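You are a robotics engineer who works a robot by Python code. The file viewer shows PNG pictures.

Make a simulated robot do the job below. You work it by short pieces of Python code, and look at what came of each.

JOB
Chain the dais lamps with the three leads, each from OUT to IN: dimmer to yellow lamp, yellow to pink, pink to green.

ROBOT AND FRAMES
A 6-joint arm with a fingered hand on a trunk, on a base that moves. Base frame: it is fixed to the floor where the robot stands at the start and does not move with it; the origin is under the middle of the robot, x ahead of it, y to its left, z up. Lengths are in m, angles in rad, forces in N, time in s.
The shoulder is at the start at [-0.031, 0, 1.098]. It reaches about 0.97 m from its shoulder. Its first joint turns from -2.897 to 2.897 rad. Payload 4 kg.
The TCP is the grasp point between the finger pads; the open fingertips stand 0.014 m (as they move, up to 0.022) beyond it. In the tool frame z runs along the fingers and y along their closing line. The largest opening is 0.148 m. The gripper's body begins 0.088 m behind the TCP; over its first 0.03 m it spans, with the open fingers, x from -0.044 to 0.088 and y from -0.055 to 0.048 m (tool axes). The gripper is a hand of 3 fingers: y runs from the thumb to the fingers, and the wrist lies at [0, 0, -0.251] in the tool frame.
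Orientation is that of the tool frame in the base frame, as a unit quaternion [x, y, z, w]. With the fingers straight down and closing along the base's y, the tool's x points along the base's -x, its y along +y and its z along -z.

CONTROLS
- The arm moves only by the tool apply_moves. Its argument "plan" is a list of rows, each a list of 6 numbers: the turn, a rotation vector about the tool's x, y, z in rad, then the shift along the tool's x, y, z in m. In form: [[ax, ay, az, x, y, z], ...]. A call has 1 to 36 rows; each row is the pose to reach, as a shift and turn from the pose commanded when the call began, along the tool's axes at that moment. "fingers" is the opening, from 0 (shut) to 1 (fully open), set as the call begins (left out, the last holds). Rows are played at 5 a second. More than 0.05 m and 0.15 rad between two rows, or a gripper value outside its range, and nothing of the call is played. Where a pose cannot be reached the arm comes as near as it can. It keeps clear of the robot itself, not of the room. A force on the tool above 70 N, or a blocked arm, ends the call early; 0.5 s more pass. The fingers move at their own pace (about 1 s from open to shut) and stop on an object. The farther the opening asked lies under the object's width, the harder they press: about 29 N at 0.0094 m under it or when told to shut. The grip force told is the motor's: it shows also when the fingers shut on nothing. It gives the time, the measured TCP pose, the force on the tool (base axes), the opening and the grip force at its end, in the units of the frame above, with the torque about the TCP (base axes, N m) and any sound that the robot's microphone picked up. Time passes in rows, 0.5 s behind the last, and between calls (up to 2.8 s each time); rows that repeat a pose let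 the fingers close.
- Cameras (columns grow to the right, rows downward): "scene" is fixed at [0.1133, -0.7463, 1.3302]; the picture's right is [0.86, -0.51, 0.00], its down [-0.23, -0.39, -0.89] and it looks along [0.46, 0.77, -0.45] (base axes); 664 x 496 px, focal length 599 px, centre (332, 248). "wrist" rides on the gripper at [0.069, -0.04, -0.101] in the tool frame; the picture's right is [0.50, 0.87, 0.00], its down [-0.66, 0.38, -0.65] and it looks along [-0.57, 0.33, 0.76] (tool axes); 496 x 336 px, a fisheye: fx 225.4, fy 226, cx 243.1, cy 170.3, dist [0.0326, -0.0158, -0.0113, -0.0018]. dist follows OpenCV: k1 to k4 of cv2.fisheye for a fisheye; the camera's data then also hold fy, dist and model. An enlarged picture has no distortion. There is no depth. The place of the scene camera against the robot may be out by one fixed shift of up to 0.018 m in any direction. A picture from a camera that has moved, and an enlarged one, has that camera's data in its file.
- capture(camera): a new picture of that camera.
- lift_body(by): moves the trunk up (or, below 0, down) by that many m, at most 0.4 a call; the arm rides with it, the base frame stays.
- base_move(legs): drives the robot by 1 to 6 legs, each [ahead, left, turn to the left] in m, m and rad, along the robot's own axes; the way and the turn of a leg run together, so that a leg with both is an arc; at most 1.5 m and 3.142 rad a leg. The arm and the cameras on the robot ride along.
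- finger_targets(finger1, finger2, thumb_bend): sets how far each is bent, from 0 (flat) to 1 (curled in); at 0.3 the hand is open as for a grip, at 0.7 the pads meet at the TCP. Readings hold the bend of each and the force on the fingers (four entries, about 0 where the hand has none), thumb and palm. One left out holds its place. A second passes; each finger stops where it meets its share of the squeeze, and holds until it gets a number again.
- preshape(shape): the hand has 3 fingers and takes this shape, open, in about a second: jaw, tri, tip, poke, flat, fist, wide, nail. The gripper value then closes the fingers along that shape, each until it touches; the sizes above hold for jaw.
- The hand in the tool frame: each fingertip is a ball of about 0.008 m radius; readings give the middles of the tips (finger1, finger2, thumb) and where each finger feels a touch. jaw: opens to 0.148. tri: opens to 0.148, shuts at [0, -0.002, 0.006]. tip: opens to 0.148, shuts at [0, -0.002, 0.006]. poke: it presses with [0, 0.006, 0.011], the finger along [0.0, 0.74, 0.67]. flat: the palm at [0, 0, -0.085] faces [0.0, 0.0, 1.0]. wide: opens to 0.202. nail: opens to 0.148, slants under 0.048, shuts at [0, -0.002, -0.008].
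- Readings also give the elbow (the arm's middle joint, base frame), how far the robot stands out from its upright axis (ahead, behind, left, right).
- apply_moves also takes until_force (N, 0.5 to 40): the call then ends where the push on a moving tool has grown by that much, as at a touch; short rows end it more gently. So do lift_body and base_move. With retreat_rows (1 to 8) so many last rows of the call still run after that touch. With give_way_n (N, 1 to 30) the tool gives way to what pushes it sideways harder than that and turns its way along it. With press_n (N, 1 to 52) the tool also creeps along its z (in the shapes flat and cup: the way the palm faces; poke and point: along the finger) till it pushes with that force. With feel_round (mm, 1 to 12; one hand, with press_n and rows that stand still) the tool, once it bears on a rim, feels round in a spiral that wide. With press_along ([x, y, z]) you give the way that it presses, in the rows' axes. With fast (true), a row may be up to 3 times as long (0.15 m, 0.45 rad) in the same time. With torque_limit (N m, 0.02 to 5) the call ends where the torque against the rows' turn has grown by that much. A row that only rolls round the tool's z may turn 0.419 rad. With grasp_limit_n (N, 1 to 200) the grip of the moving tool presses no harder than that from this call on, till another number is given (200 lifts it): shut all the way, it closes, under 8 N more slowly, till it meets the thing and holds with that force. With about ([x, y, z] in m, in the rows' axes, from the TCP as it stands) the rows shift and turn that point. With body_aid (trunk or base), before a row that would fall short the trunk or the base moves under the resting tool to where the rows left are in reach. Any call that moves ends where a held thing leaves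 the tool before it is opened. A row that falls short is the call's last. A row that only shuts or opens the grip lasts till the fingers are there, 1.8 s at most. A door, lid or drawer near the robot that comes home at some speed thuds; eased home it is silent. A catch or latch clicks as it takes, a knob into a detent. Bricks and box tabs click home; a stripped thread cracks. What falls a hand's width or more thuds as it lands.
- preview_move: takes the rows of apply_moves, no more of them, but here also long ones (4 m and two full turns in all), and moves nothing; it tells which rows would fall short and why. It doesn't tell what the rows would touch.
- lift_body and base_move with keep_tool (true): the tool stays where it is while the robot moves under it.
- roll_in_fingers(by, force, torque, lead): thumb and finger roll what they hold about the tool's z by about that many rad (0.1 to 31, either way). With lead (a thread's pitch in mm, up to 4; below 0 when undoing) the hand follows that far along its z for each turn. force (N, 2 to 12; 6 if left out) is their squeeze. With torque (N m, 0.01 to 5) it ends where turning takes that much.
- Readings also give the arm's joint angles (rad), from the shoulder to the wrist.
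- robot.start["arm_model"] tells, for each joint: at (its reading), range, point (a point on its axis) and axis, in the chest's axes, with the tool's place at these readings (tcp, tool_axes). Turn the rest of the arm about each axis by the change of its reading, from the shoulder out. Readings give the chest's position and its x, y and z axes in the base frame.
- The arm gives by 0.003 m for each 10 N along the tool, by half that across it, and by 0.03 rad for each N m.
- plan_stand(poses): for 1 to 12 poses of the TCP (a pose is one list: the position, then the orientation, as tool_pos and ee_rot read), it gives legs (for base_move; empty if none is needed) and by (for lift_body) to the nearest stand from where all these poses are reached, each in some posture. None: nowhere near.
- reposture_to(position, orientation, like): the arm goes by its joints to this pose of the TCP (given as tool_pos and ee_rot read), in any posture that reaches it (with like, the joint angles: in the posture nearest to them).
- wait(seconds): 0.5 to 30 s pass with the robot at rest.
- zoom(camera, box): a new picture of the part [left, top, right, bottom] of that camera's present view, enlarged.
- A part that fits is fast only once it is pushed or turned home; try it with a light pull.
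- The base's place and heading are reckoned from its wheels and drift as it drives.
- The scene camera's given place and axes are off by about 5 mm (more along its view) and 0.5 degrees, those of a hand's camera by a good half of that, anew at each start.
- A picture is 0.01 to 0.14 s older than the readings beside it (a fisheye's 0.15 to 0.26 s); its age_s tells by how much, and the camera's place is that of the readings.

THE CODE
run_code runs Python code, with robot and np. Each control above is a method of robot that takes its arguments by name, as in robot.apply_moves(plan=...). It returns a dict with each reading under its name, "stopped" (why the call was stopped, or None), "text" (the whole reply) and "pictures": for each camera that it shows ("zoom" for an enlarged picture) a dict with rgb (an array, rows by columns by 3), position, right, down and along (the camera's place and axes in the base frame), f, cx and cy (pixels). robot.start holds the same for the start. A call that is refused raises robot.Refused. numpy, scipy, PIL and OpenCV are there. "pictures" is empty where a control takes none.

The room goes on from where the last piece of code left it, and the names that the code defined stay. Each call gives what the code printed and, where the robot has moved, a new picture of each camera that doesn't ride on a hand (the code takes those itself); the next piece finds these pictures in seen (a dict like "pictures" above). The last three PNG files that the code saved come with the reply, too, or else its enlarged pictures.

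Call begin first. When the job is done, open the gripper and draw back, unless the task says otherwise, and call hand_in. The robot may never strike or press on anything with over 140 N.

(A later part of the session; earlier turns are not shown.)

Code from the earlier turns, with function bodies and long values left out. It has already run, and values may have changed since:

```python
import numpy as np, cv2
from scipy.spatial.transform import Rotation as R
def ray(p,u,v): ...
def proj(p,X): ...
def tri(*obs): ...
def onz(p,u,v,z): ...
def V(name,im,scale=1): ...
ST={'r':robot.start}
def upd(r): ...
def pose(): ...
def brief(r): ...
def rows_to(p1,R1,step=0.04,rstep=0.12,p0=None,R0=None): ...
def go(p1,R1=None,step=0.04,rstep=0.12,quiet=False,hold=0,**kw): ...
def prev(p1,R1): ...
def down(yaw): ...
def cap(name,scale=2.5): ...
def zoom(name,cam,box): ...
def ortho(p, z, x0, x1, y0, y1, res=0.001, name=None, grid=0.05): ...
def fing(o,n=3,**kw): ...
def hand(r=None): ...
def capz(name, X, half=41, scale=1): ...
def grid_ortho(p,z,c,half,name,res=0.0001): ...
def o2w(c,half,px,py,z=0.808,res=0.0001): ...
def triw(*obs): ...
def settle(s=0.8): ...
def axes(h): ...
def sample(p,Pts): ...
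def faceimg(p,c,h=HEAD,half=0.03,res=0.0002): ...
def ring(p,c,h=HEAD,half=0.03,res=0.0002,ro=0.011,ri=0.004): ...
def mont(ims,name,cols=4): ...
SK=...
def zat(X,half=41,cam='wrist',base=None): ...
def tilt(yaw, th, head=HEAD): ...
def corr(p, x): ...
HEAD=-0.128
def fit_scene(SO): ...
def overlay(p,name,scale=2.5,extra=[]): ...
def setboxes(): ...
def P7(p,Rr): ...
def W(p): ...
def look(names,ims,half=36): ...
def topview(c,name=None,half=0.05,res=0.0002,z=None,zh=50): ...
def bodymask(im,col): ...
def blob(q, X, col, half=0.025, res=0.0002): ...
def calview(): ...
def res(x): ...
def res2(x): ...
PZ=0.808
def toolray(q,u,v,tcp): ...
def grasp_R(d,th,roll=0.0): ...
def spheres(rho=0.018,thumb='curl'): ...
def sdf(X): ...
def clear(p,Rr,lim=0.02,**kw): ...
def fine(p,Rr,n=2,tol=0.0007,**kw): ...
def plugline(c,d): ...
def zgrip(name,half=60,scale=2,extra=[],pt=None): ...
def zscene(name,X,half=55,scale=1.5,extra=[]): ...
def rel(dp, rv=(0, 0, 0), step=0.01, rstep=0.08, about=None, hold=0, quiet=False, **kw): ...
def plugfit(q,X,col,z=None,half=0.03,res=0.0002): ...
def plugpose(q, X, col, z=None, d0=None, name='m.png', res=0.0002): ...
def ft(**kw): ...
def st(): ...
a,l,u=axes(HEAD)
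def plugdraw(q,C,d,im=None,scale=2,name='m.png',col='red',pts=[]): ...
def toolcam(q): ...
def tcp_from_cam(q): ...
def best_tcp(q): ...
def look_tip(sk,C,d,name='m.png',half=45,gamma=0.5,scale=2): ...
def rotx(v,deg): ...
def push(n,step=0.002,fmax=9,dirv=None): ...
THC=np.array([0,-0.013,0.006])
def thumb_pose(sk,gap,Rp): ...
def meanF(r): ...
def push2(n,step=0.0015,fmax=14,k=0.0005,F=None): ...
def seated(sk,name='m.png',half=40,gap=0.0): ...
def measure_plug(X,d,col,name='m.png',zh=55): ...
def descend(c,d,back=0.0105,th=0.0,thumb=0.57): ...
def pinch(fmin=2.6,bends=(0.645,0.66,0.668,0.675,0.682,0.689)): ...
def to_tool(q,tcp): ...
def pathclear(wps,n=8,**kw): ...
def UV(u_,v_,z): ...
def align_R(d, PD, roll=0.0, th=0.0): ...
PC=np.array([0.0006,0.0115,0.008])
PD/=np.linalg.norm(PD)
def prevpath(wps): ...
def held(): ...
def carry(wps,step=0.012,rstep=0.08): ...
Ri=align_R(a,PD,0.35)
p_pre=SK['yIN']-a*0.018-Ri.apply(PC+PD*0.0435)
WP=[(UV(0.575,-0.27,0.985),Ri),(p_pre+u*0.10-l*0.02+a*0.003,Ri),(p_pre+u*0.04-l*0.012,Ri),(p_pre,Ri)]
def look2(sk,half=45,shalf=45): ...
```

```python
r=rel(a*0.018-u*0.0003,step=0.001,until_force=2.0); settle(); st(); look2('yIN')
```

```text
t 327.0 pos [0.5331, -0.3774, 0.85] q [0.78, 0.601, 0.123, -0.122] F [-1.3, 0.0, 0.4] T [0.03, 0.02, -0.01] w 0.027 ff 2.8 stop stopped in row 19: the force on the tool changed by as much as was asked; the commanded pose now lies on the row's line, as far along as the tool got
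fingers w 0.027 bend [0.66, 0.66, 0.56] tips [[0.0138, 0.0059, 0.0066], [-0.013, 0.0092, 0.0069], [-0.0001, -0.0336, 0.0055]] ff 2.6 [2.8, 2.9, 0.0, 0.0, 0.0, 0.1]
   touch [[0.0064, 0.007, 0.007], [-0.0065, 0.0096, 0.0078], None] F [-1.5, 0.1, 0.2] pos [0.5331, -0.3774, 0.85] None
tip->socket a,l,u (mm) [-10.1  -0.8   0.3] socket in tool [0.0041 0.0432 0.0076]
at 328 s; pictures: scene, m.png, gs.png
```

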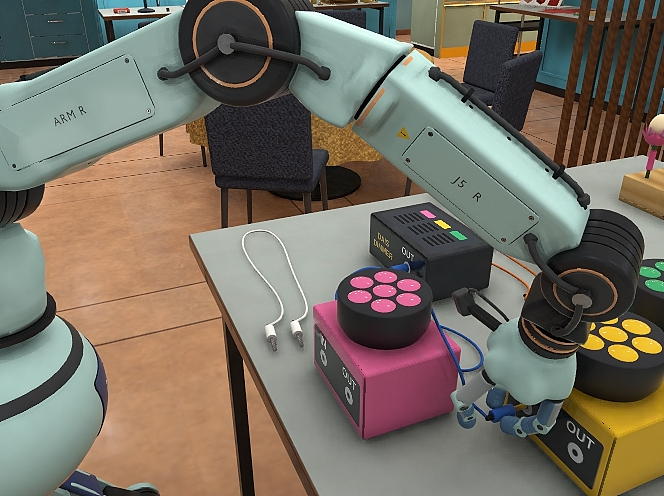

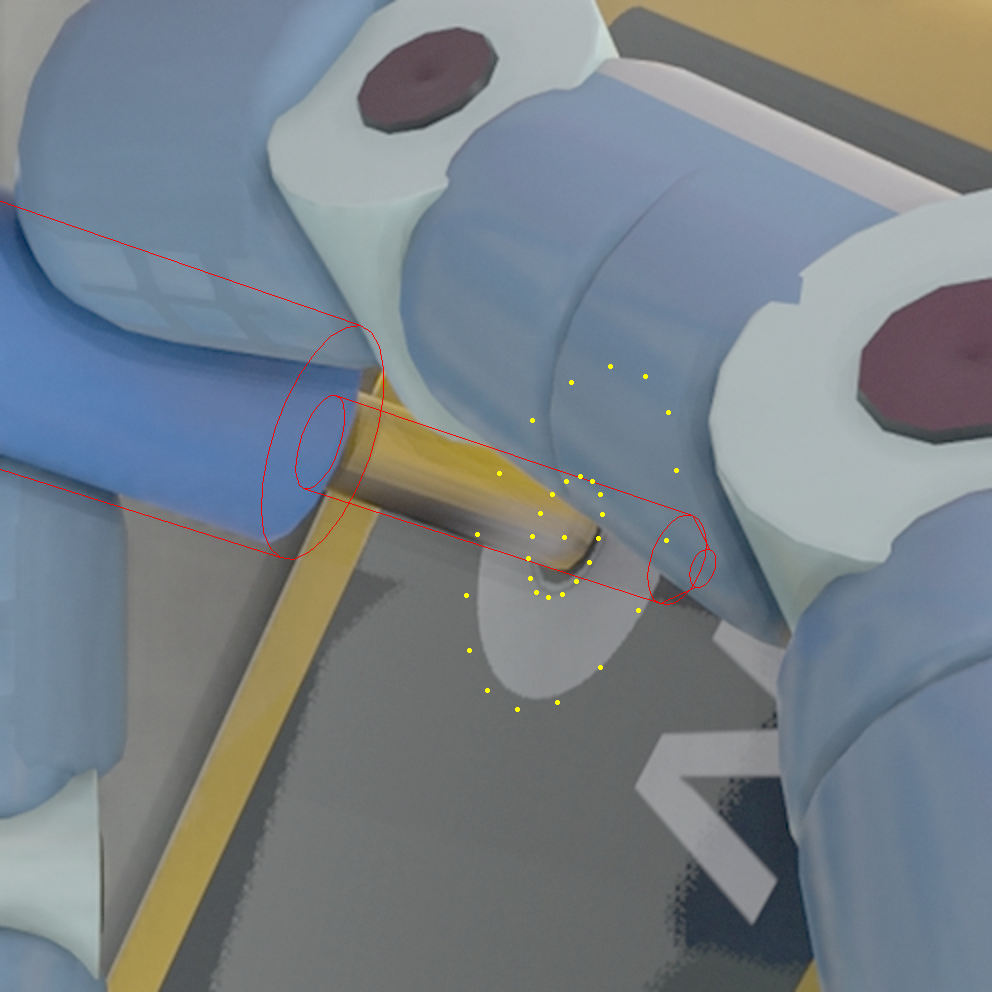

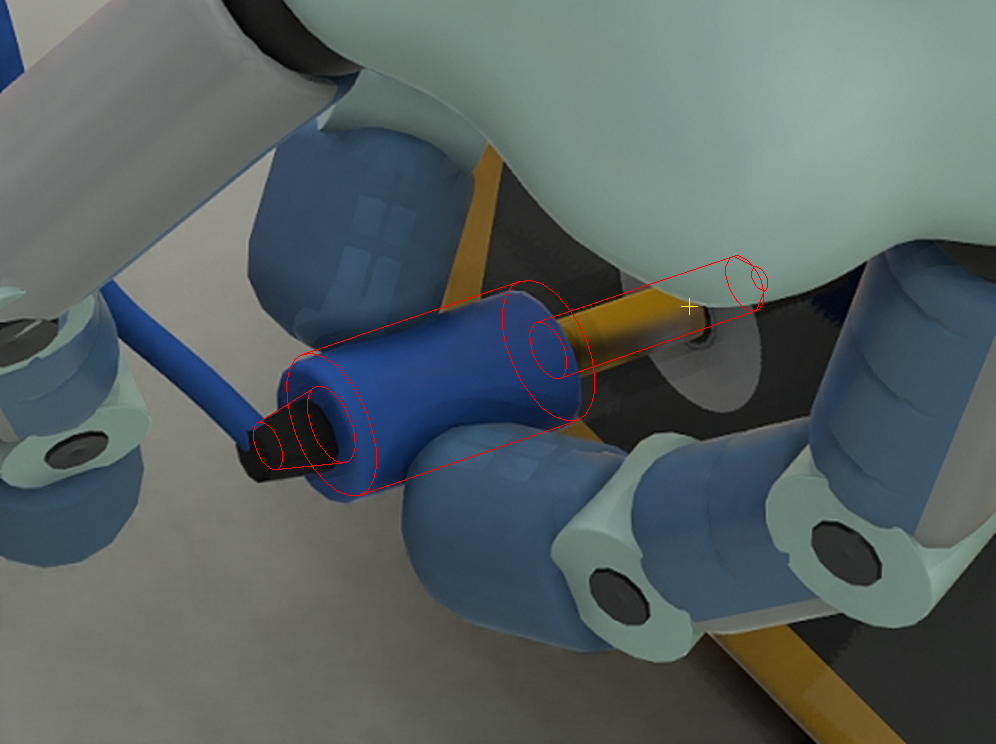

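```python
def stage2(roll,n=5,lean=8,fmax=8):
    a,l,u=axes(HEAD); lr=R.from_rotvec(a*roll).apply(l)
    r=rel([0,0,0],rv=-lr*np.radians(lean),rstep=0.02,about=[0,0.0075,0.0078],quiet=True); st()
    for b in [0.61,0.635,0.648,0.66,0.672,0.684,0.696]:
        r=ft(thumb_bend=b)
        if r['finger forces'][4]>0.5: break
    return push2(n,fmax=fmax)
print('face u',SK['yIN']@a)
r=stage2(0.35,n=5)
settle(); zgrip('g',half=70); zscene('gs',SK['yIN']-a*0.025,half=50);
```

```text
face u 0.6199866122116017
fingers w 0.0269 bend [0.66, 0.66, 0.56] tips [[0.0138, 0.0059, 0.0066], [-0.013, 0.0092, 0.0069], [-0.0001, -0.0336, 0.0055]] ff 2.8 [2.8, 3.1, 0.1, 0.1, 0.0, 0.1]
   touch [[0.0066, 0.0069, 0.0076], [-0.0076, 0.0078, 0.0075], None] F [-0.3, 0.5, -0.8] pos [0.5327, -0.3752, 0.8495] None
fingers w 0.0179 bend [0.67, 0.67, 0.61] tips [[0.0133, 0.0048, 0.0061], [-0.013, 0.0045, 0.0061], [0.0002, -0.0254, 0.0061]] ff 4.0 [3.6, 3.8, 0.0, 0.1, 0.1, 0.0]
   touch [[0.0074, 0.0057, 0.0074], [-0.0085, 0.0051, 0.0084], None] F [0.0, -0.6, -0.2] pos [0.5328, -0.3754, 0.8497] None
fingers w 0.0153 bend [0.67, 0.66, 0.63] tips [[0.0135, 0.0068, 0.006], [-0.0132, 0.0065, 0.007], [0.0, -0.0218, 0.0062]] ff 3.6 [3.0, 4.4, 0.1, 0.0, 0.1, 0.0]
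   touch [[0.0064, 0.0063, 0.0084], [-0.0086, 0.0056, 0.0087], None] F [-0.5, -0.1, 0.1] pos [0.5324, -0.3754, 0.8497] None
fingers w 0.014 bend [0.67, 0.66, 0.64] tips [[0.0135, 0.0068, 0.006], [-0.0132, 0.0065, 0.007], [-0.0002, -0.02, 0.0071]] ff 3.2 [2.7, 4.3, 0.0, 0.1, 0.0, 0.0]
   touch [[0.0073, 0.0061, 0.0077], [-0.0078, 0.0059, 0.0092], None] F [-2.0, -0.9, 0.5] pos [0.5323, -0.3754, 0.8498] None
fingers w 0.0114 bend [0.67, 0.65, 0.66] tips [[0.0121, 0.0068, 0.0067], [-0.013, 0.0079, 0.0082], [0.0003, -0.0167, 0.0074]] ff 4.6 [2.8, 4.9, 0.0, 0.0, 2.2, 0.0]
   touch [[0.006, 0.007, 0.0082], [-0.0089, 0.0069, 0.0095], [0.0001, -0.0108, 0.0084]] F [-4.8, 0.0, 0.8] pos [0.5293, -0.3771, 0.8512] None
step 1.5 tcp u 0.5742 z 0.8497 thumb u 0.5589 z 0.8414 F [-6.4 -0.3  1.1] ff [2.9, 4.5, 2.8] touch [[0.0065, 0.0081, 0.0086], [-0.0075, 0.0078, 0.0094], [-0.0006, -0.0106, 0.0078]] [] None
step 1.5 tcp u 0.5753 z 0.8510 thumb u 0.5600 z 0.8427 F [-7.  -0.4  0.8] ff [2.8, 4.3, 2.8] touch [[0.0057, 0.0068, 0.0085], [-0.008, 0.0073, 0.008], [-0.0001, -0.0108, 0.0084]] [] None
step 1.5 tcp u 0.5804 z 0.8523 thumb u 0.5661 z 0.8450 F [-3.5 -1.   0.3] ff [3.9, 4.7, 1.6] touch [[0.0072, 0.0072, 0.008], [-0.0082, 0.0081, 0.0086], [0.0002, -0.0097, 0.0071]] [] None
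step 1.5 tcp u 0.5808 z 0.8509 thumb u 0.5665 z 0.8436 F [-5.1 -0.3  0.8] ff [3.9, 4.5, 2.0] touch [[0.0072, 0.0062, 0.0077], [-0.0086, 0.0081, 0.0091], [0.0002, -0.0099, 0.007]] [] None
step 1.5 tcp u 0.5812 z 0.8512 thumb u 0.5669 z 0.8440 F [-5.4  0.   1. ] ff [3.7, 4.4, 2.4] touch [[0.0063, 0.0066, 0.0077], [-0.0077, 0.008, 0.0088], [-0.0007, -0.0094, 0.007]] [] None
at 340 s; pictures: scene, g.png, gs.png
```

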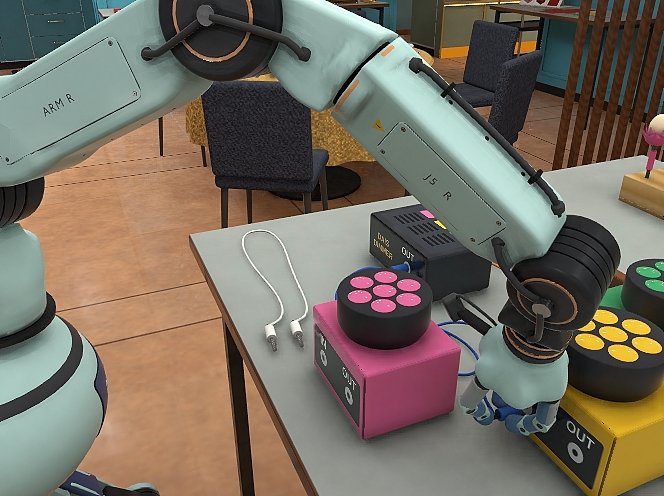

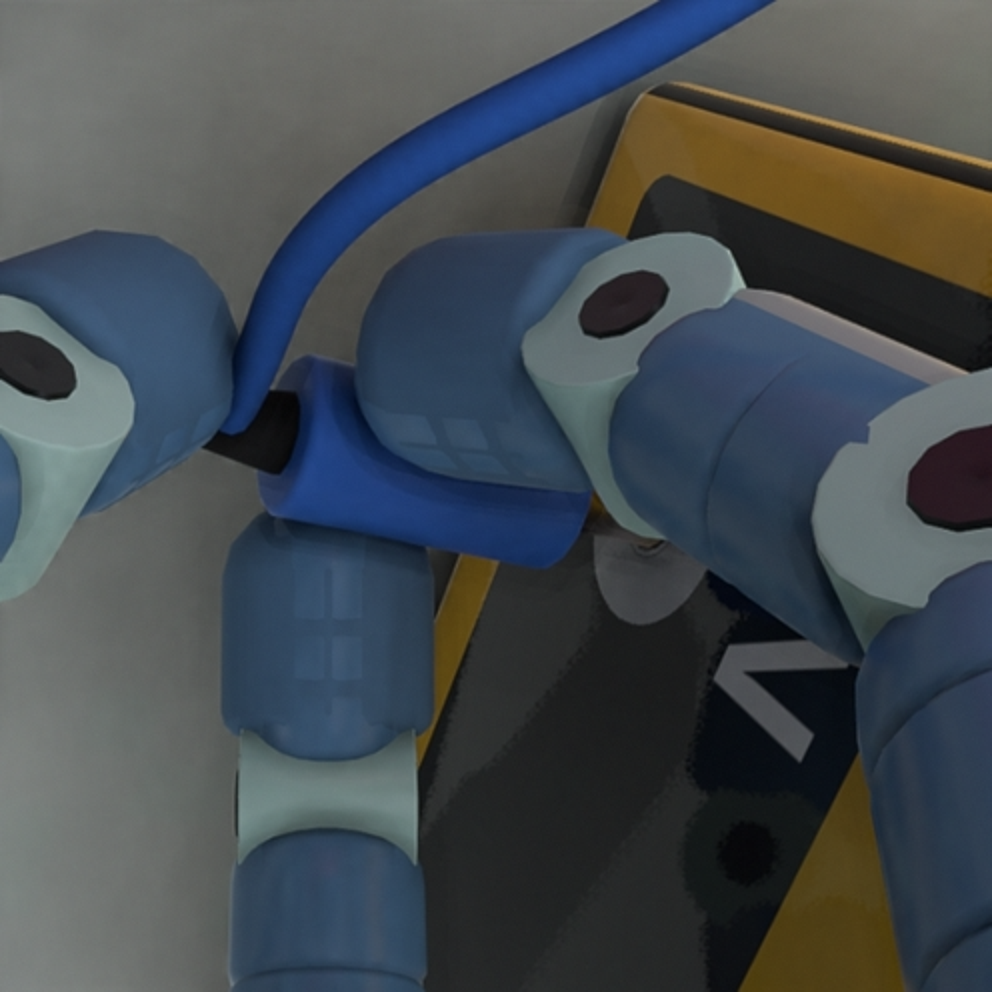

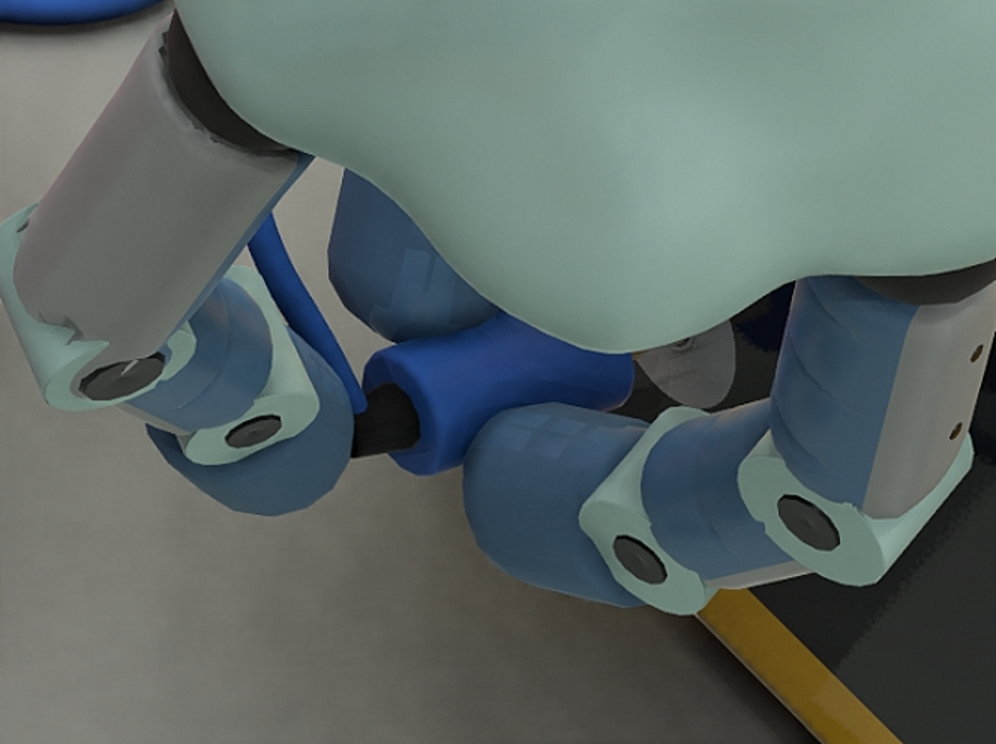

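```python
def stage3_setup(sk,roll,gap,th=21):
    a,l,u=axes(HEAD)
    rel(-a*0.002,hold=1,quiet=True)
    ft(finger1=0.62,finger2=0.62,thumb_bend=0.60)
    Rp=grasp_R(a,np.radians(th),roll); up=R.from_rotvec(a*roll).apply(u)
    pp=SK[sk]-a*(0.0425+gap+0.005)-Rp.apply(THC)+up*0.001
    print('clear',clear(pp,Rp,rho=0.023,thumb=0.013),clear(pp+a*(gap+0.008),Rp,rho=0.023,thumb=0.013))
    go(pp,Rp,step=0.003,rstep=0.03,hold=1,grasp_limit_n=200,quiet=True)
    ft(thumb_bend=0.675); settle()
stage3_setup('yIN',0.42,0.011)
zgrip('g0',half=70)
r=push2(16,fmax=13)
settle(); zgrip('g',half=70); zscene('gs',SK['yIN']-a*0.025,half=50);
```

```text
fingers w 0.0272 bend [0.62, 0.62, 0.6] tips [[0.0196, 0.0112, 0.0063], [-0.0195, 0.012, 0.0068], [-0.0003, -0.0263, 0.0057]] ff 0.0 [0.0, 0.1, 0.0, 0.0, 0.0, 0.1]
   touch None F [-0.9, -0.2, -0.2] pos [0.5353, -0.3791, 0.85] None
clear {} {'f1-y': 0.0068, 'f2-y': 0.0068, 'palm-y': 0.0196}
fingers w 0.0169 bend [0.62, 0.62, 0.67] tips [[0.0196, 0.0112, 0.0063], [-0.0196, 0.012, 0.0052], [-0.0002, -0.0129, 0.0063]] ff 0.1 [0.1, 0.0, 0.1, 0.0, 0.1, 0.0]
   touch None F [0.8, 0.0, -0.2] pos [0.5292, -0.3799, 0.8545] None
step 1.5 tcp u 0.5736 z 0.8554 thumb u 0.5626 z 0.8460 F [-0.3  0.2 -0.1] ff [0.0, 0.1, 0.0] touch None [] None
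step 1.5 tcp u 0.5750 z 0.8549 thumb u 0.5640 z 0.8455 F [-1.6  0.1 -0.3] ff [0.0, 0.0, 0.2] touch None [] None
step 1.5 tcp u 0.5756 z 0.8549 thumb u 0.5656 z 0.8456 F [-2.6  0.3  0.2] ff [0.0, 0.0, 1.8] touch [None, None, [-0.0001, -0.0068, 0.0086]] [] None
step 1.5 tcp u 0.5774 z 0.8541 thumb u 0.5661 z 0.8459 F [-5.1 -0.   0.5] ff [0.1, 0.0, 2.3] touch [None, None, [-0.0006, -0.0075, 0.0065]] [] None
step 1.5 tcp u 0.5759 z 0.8553 thumb u 0.5679 z 0.8464 F [-6.2  0.4 -0.6] ff [0.0, 0.1, 6.6] touch [None, None, [0.0003, -0.0057, 0.0095]] [] None
step 1.5 tcp u 0.5763 z 0.8548 thumb u 0.5684 z 0.8459 F [-11.8  -0.1   0.4] ff [0.0, 0.0, 7.7] touch [None, None, [-0.0005, -0.0056, 0.0092]] [] None
step 1.5 tcp u 0.5801 z 0.8541 thumb u 0.5727 z 0.8450 F [-9.2 -0.2  0.1] ff [0.0, 0.0, 5.6] touch [None, None, [-0.0002, -0.0053, 0.0077]] [] None
step 1.5 tcp u 0.5806 z 0.8550 thumb u 0.5733 z 0.8459 F [-8.9  0.2 -0.1] ff [0.0, 0.1, 5.7] touch [None, None, [0.0001, -0.0054, 0.0085]] [] None
step 1.5 tcp u 0.5822 z 0.8549 thumb u 0.5748 z 0.8458 F [-9.1 -0.1  0.3] ff [0.0, 0.0, 5.8] touch [None, None, [-0.0003, -0.0042, 0.0082]] [] None
step 1.5 tcp u 0.5843 z 0.8561 thumb u 0.5770 z 0.8470 F [-9.2  0.   0.1] ff [0.0, 0.1, 6.0] touch [None, None, [0.0002, -0.0047, 0.0093]] ['heard: snap'] None
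at 360 s; pictures: scene, g0.png, g.png, gs.png
```

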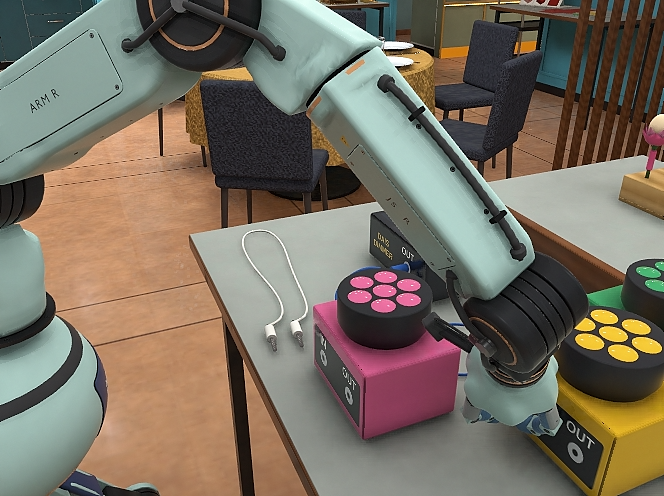

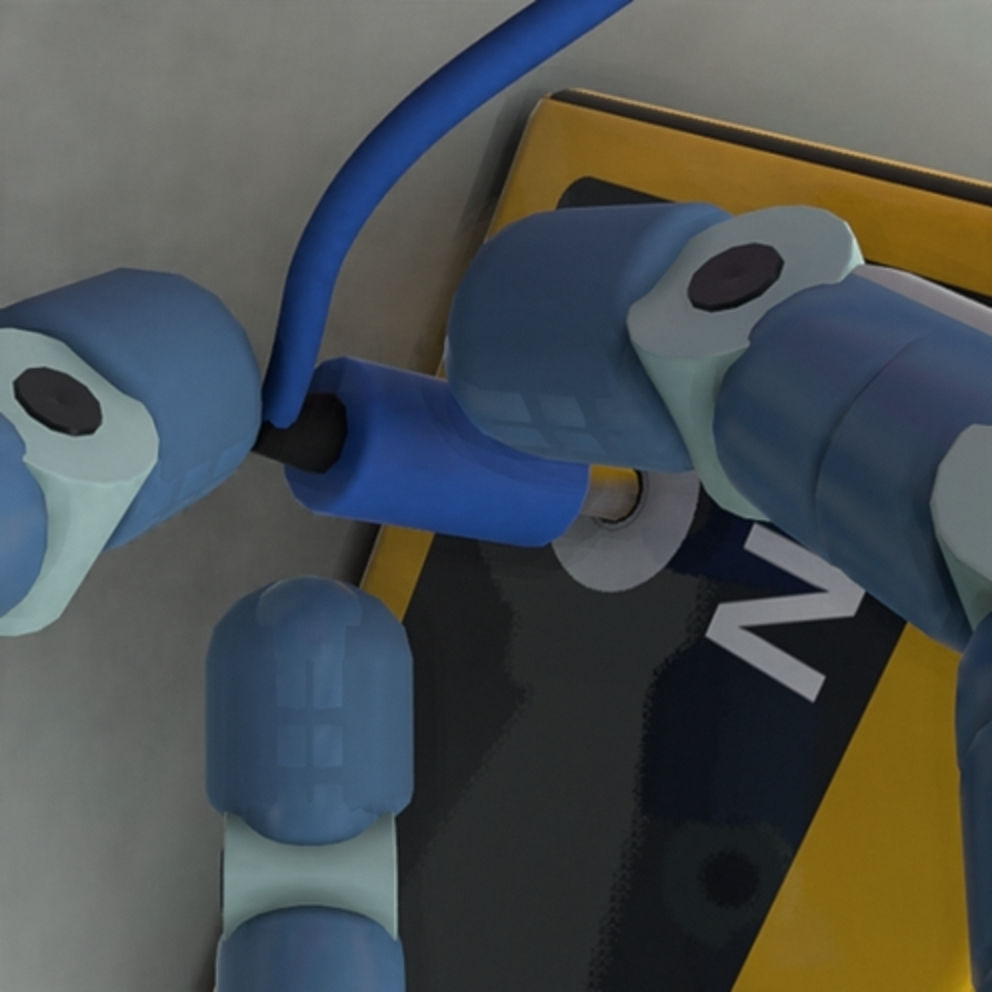

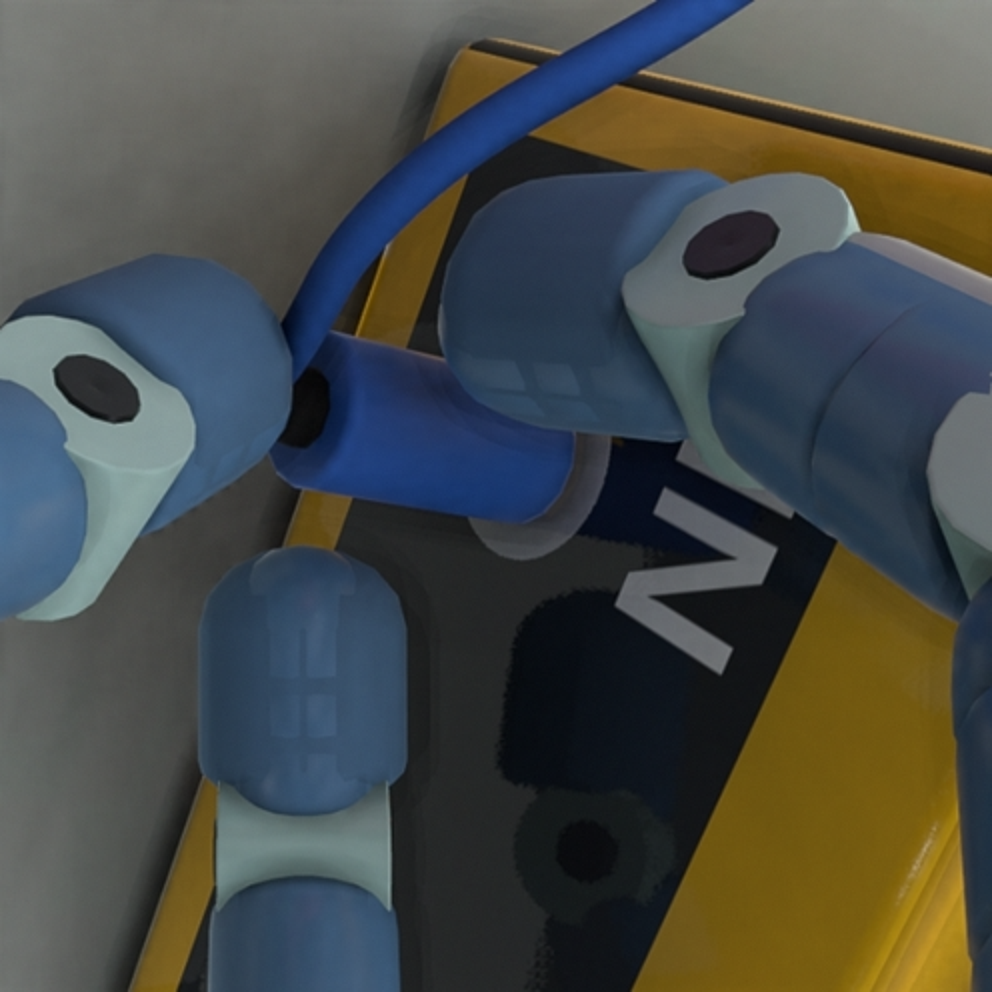

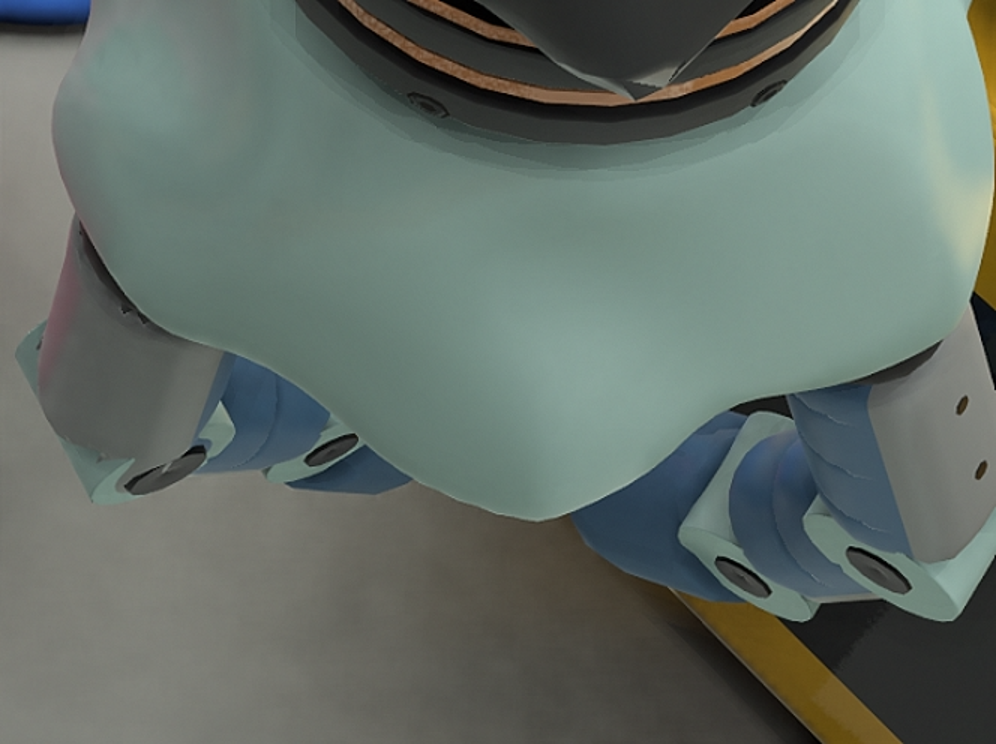

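```python
def finish(sk,roll,n=3):
    a,l,u=axes(HEAD); up=R.from_rotvec(a*roll).apply(u)
    r=push2(n,step=0.0012,fmax=12.0)
    rel(-a*0.012,step=0.003,quiet=True)
    ft(finger1=0.6,finger2=0.6,thumb_bend=0.6)
    rel(up*0.045,step=0.008,until_force=5); settle()
finish('yIN',0.42)
seated('yIN'); cap('w');
```

```text
step 1.2 tcp u 0.5859 z 0.8550 thumb u 0.5788 z 0.8461 F [-9.1  0.3  0.3] ff [0.0, 0.0, 6.7] touch [None, None, [-0.001, -0.0053, 0.0083]] [] None
step 1.2 tcp u 0.5863 z 0.8551 thumb u 0.5793 z 0.8462 F [-10.7   0.7   0. ] ff [0.1, 0.0, 7.3] touch [None, None, [-0.0008, -0.005, 0.0085]] [] None
step 1.2 tcp u 0.5874 z 0.8561 thumb u 0.5783 z 0.8473 F [-13.4  -0.1   1.1] ff [0.1, 0.1, 9.3] touch [None, None, [-0.0003, -0.0073, 0.0095]] [] None
fingers w 0.0308 bend [0.6, 0.6, 0.6] tips [[0.0228, 0.013, 0.0063], [-0.0231, 0.0129, 0.006], [0.0003, -0.0259, 0.0066]] ff 0.0 [0.1, 0.0, 0.0, 0.0, 0.1, 0.0]
   touch None F [-0.1, 0.2, -1.0] pos [0.5353, -0.3795, 0.8555] None
t 367.8 pos [0.5338, -0.3973, 0.8959] q [0.748, 0.606, 0.271, -0.002] F [-0.5, -1.1, 0.1] T [0.02, 0.0, -0.04] w 0.0308 ff 0.1 stop None
at 369 s; pictures: scene, m.png, w.png
```

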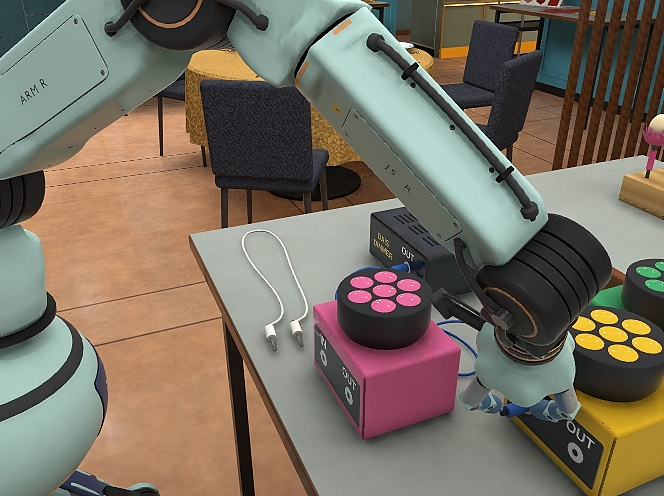

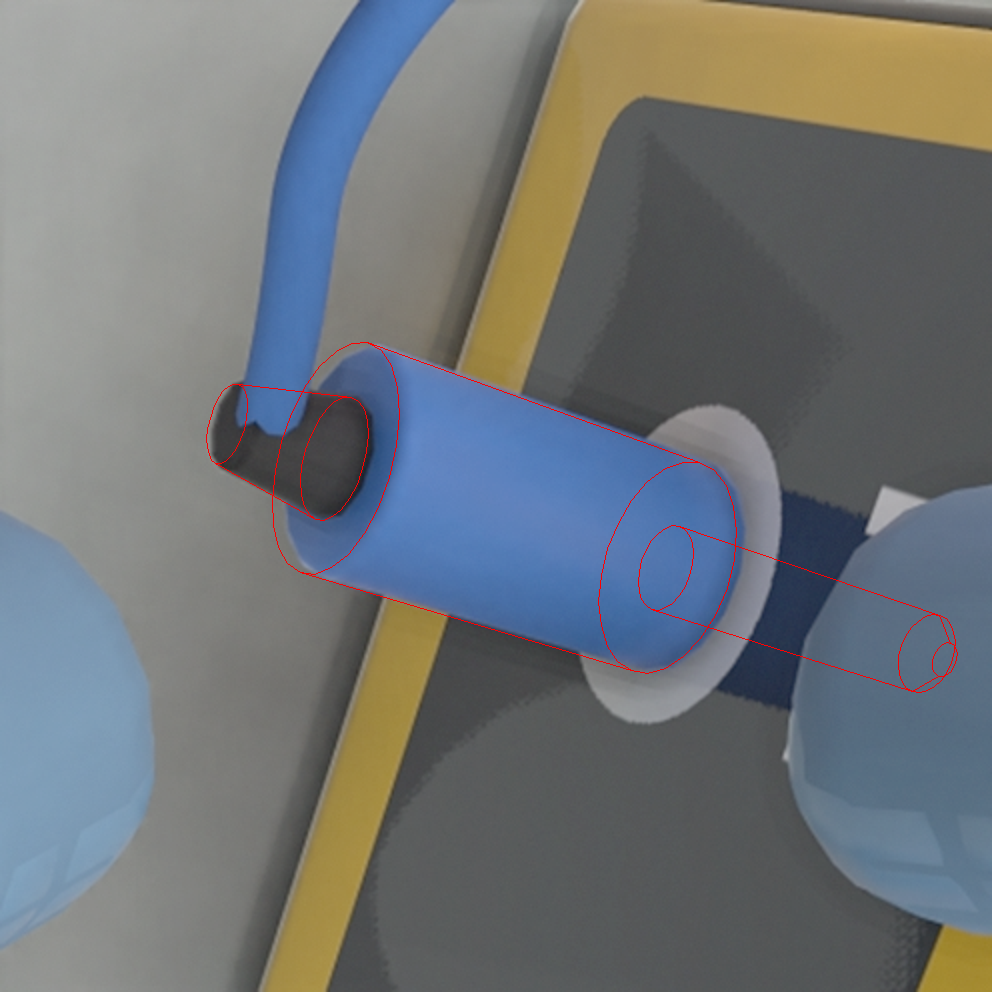

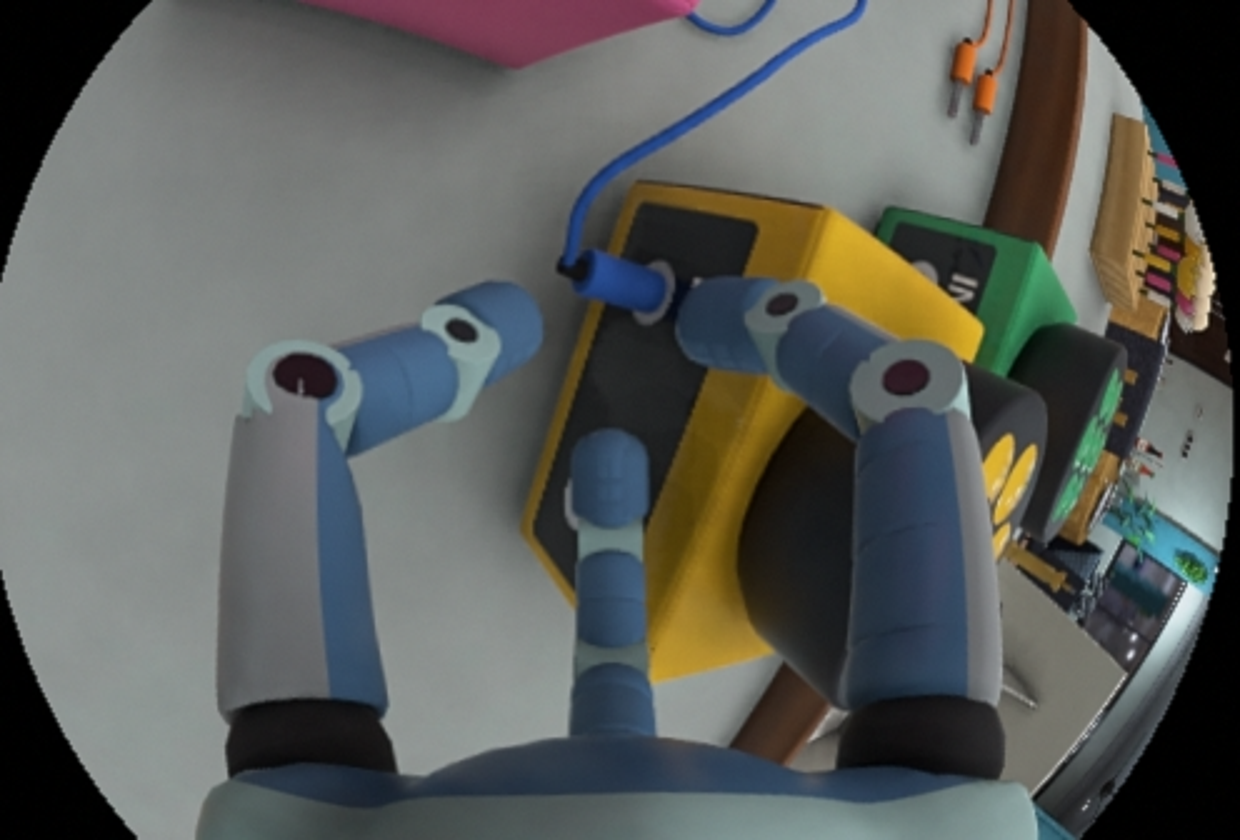

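```python
p,Rr=pose()
dB=np.array([-0.27,-0.963,0]); dB/=np.linalg.norm(dB); cB=np.array([0.437,-0.0615,PZ]); cA=np.array([0.399,-0.0505,PZ])
WP=[(p+u*0.12-a*0.01,Rr),(UV(0.52,-0.2,1.05),grasp_R(a,0)),(cB-dB*0.03+u*0.22,grasp_R(dB,0)),(cB-dB*0.02+u*0.055,grasp_R(dB,0))]
print(pathclear([pose()]+WP,rho=0.027,thumb=0.027)); prevpath(WP)
print(clear(cB-dB*0.02+u*0.055,grasp_R(dB,0),rho=0.052,thumb=0.052,lim=0.03),clear(cB-dB*0.0105+u*0.0075,grasp_R(dB,0),rho=0.023,thumb=0.034,lim=0.03))
for p_,R_ in WP[:3]: go(p_,R_,step=0.03,quiet=True,grasp_limit_n=8)
fing(0.45)
go(*WP[3],step=0.02); settle(); cap('w')
cB,dB=measure_plug(cB,dB,'white')
```

```text
{'f2-y': 0.0156, 'f1-y': 0.0161, 'pin-y': -0.0069}
every row is in reach
fingertips at the last pose, as now bent (base frame): [[0.461, -0.061, 0.858], [0.416, -0.049, 0.858], [0.449, -0.017, 0.858]]
{} {'f1-table': -0.0, 'f2-table': -0.0, 'th-table': -0.0}
t 378.3 pos [0.4427, -0.0416, 0.8621] q [0.991, -0.137, -0.001, -0.002] F [0.0, -0.3, -0.3] T [0.03, -0.01, 0.01] w 0.0666 ff 0.1 stop None
plug [ 0.4371 -0.0623  0.808 ] [-0.2892 -0.9573  0.    ] width 0.0154 tcp-cam [-0.5  2.7 -1. ]
at 379 s; pictures: scene, w.png, m.png
```

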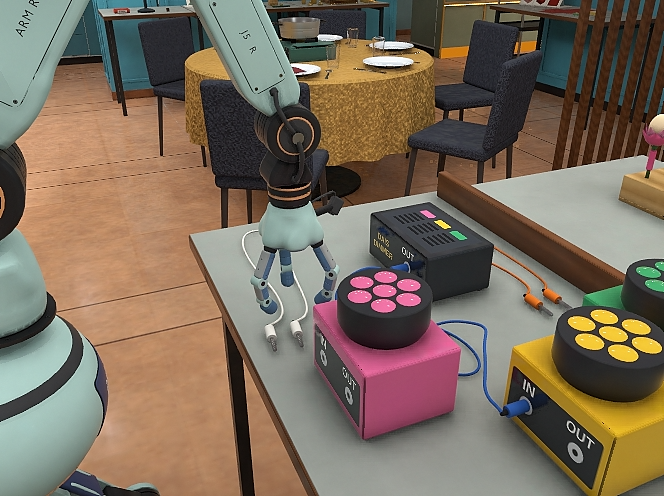

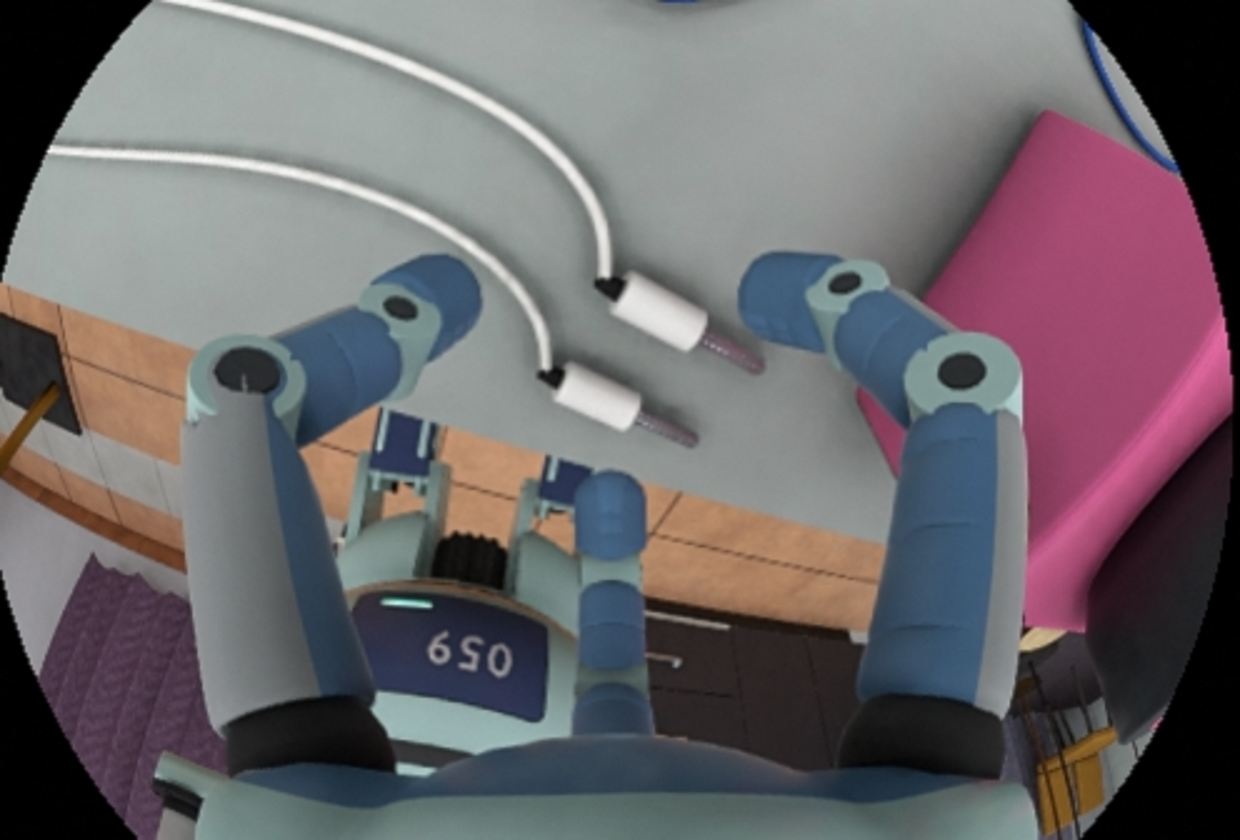

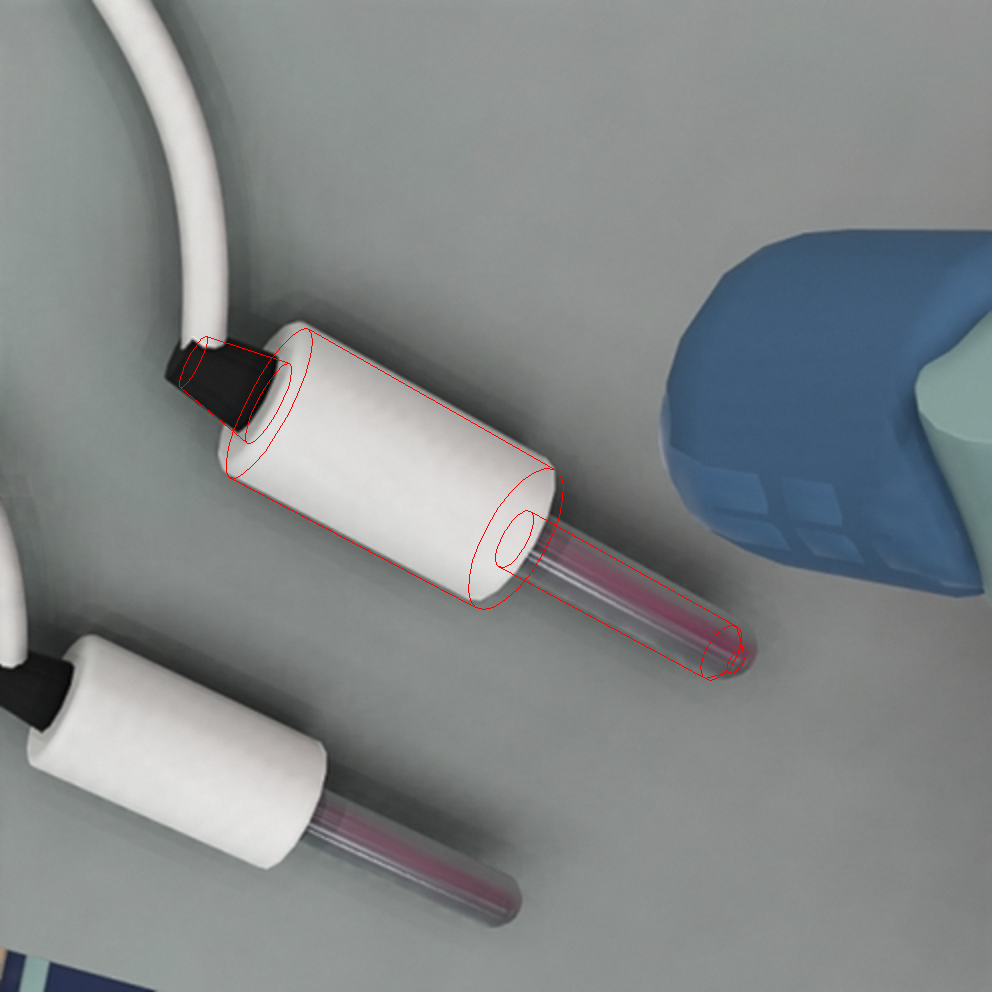

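```python
cB=np.array([0.4372,-0.0612,PZ]); dB=np.array([-0.28,-0.96,0]); dB/=np.linalg.norm(dB)
pg=descend(cB,dB)
rel([0,0,0.0005],hold=1,quiet=True)
ft(finger1=0.645,finger2=0.645)
r=ft(finger1=0.66,finger2=0.66)
settle(); st()
zgrip('g',extra=plugline(cB,dB),pt=cB+[0,0,0.005]);
```

```text
hover err [ 1.3 -1.7 16.9]
t 386.4 pos [0.4397, -0.0521, 0.8143] q [0.99, -0.142, -0.002, 0.002] F [-0.7, -0.2, -0.5] T [0.01, -0.02, 0.01] w 0.0351 ff 0.1 stop stopped in row 10: the force on the tool changed by as much as was asked; the commanded pose now lies on the row's line, as far along as the tool got
fingers w 0.0339 bend [0.62, 0.62, 0.56] tips [[0.0207, 0.0123, 0.0064], [-0.0203, 0.0118, 0.0065], [-0.0001, -0.0327, 0.0048]] ff 0.1 [0.0, 0.0, 0.0, 0.1, 0.1, 0.0]
   touch None F [0.2, 0.0, 0.0] pos [0.4398, -0.0522, 0.8143] None
fingers w 0.0319 bend [0.64, 0.64, 0.55] tips [[0.017, 0.0099, 0.0067], [-0.0176, 0.0101, 0.0062], [0.0002, -0.0343, 0.0057]] ff 0.0 [0.1, 0.0, 0.1, 0.1, 0.1, 0.0]
   touch None F [-0.1, 0.2, -0.3] pos [0.4398, -0.0522, 0.8143] None
fingers w 0.0284 bend [0.66, 0.66, 0.56] tips [[0.0139, 0.0071, 0.0059], [-0.0143, 0.0082, 0.0074], [0.0002, -0.0343, 0.0057]] ff 3.1 [2.4, 4.3, 0.0, 0.0, 0.0, 0.1]
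   touch [[0.007, 0.0071, 0.0069], [-0.0102, 0.0071, 0.0116], None] F [-1.5, 0.1, 1.5] pos [0.4392, -0.0508, 0.8153] None
fingers w 0.0284 bend [0.66, 0.65, 0.56] tips [[0.0139, 0.0071, 0.0059], [-0.0143, 0.0082, 0.0074], [0.0002, -0.0343, 0.0057]] ff 2.9 [2.4, 3.8, 0.0, 0.0, 0.0, 0.0]
   touch [[0.0076, 0.0072, 0.0075], [-0.0101, 0.0066, 0.0111], None] F [-0.2, 0.9, 2.3] pos [0.4394, -0.0507, 0.8151] None
at 391 s; pictures: scene, g.png
```

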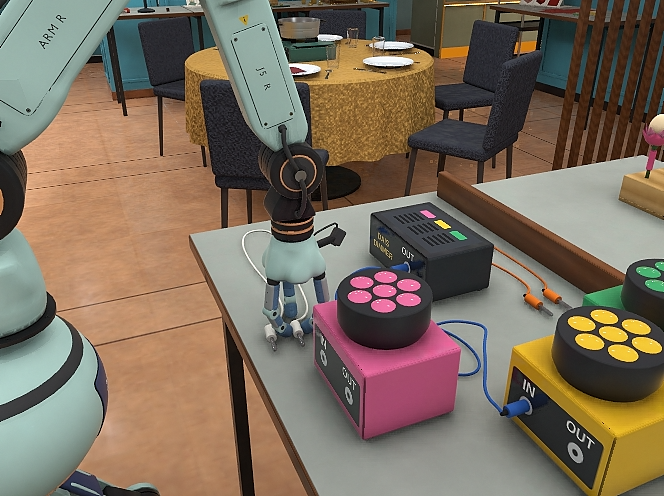

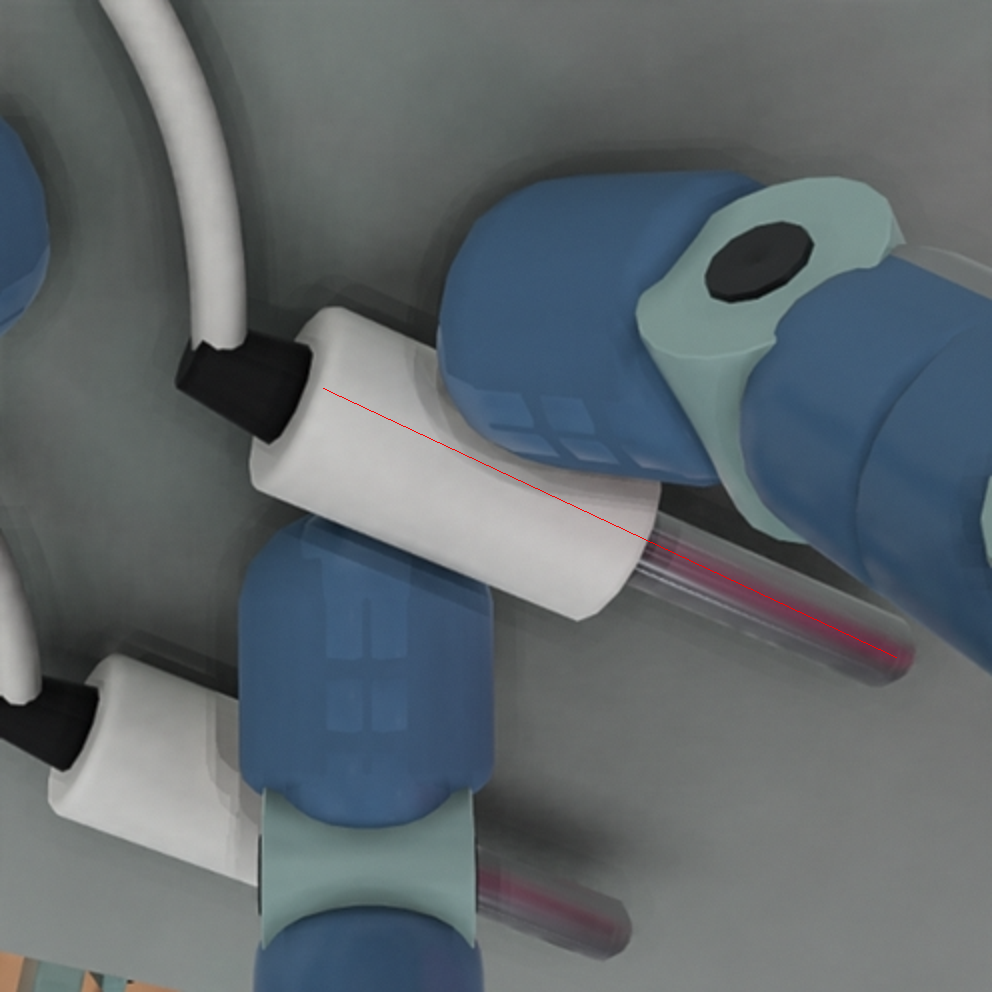

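```python
r=ft(finger1=0.673,finger2=0.673)
rel([0,0,0.004],step=0.001,quiet=True); st()
rel([0,0,0.016],step=0.002,quiet=True); settle(); st()
def inhand(PC,PD,half=40):
    qw=zgrip('g2'); pb,Rb=best_tcp(qw); s=zscene('gs',pb+Rb.apply(PC+PD*0.01),half=half)
    tw=toolcam(qw); ts=to_tool(s,(pb,Rb))
    plugdraw(tw,PC,PD,name='g2.png'); plugdraw(ts,PC,PD,scale=1.5,name='gs.png'); return tw,ts
PC=np.array([0,0.0105,0.008]); PD=np.array([0,1.,0])
tw,ts=inhand(PC,PD)
```

```text
fingers w 0.028 bend [0.66, 0.66, 0.56] tips [[0.013, 0.008, 0.0065], [-0.0125, 0.0073, 0.0068], [0.0002, -0.0343, 0.0057]] ff 5.2 [7.1, 3.7, 0.1, 0.0, 0.0, 0.0]
   touch [[0.0096, 0.0074, 0.0124], [-0.0066, 0.0072, 0.0083], None] F [0.4, -1.1, 3.2] pos [0.4396, -0.051, 0.8156] None
fingers w 0.029 bend [0.65, 0.66, 0.56] tips [[0.0141, 0.0086, 0.0079], [-0.0133, 0.0087, 0.0068], [0.0002, -0.0343, 0.0057]] ff 2.7 [2.8, 2.6, 0.1, 0.0, 0.0, 0.0]
   touch [[0.0072, 0.0075, 0.0085], [-0.0072, 0.0078, 0.0081], None] F [-0.6, -0.5, -0.5] pos [0.4409, -0.0514, 0.8207] None
fingers w 0.0298 bend [0.64, 0.67, 0.56] tips [[0.0149, 0.0087, 0.0078], [-0.0119, 0.008, 0.0053], [0.0002, -0.0343, 0.0057]] ff 2.5 [3.0, 2.9, 0.0, 0.1, 0.0, 0.1]
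   touch [[0.0086, 0.0077, 0.0078], [-0.0061, 0.0085, 0.0084], None] F [0.3, -0.4, -0.4] pos [0.4408, -0.0516, 0.8353] None
at 395 s; pictures: scene, g2.png, gs.png
```

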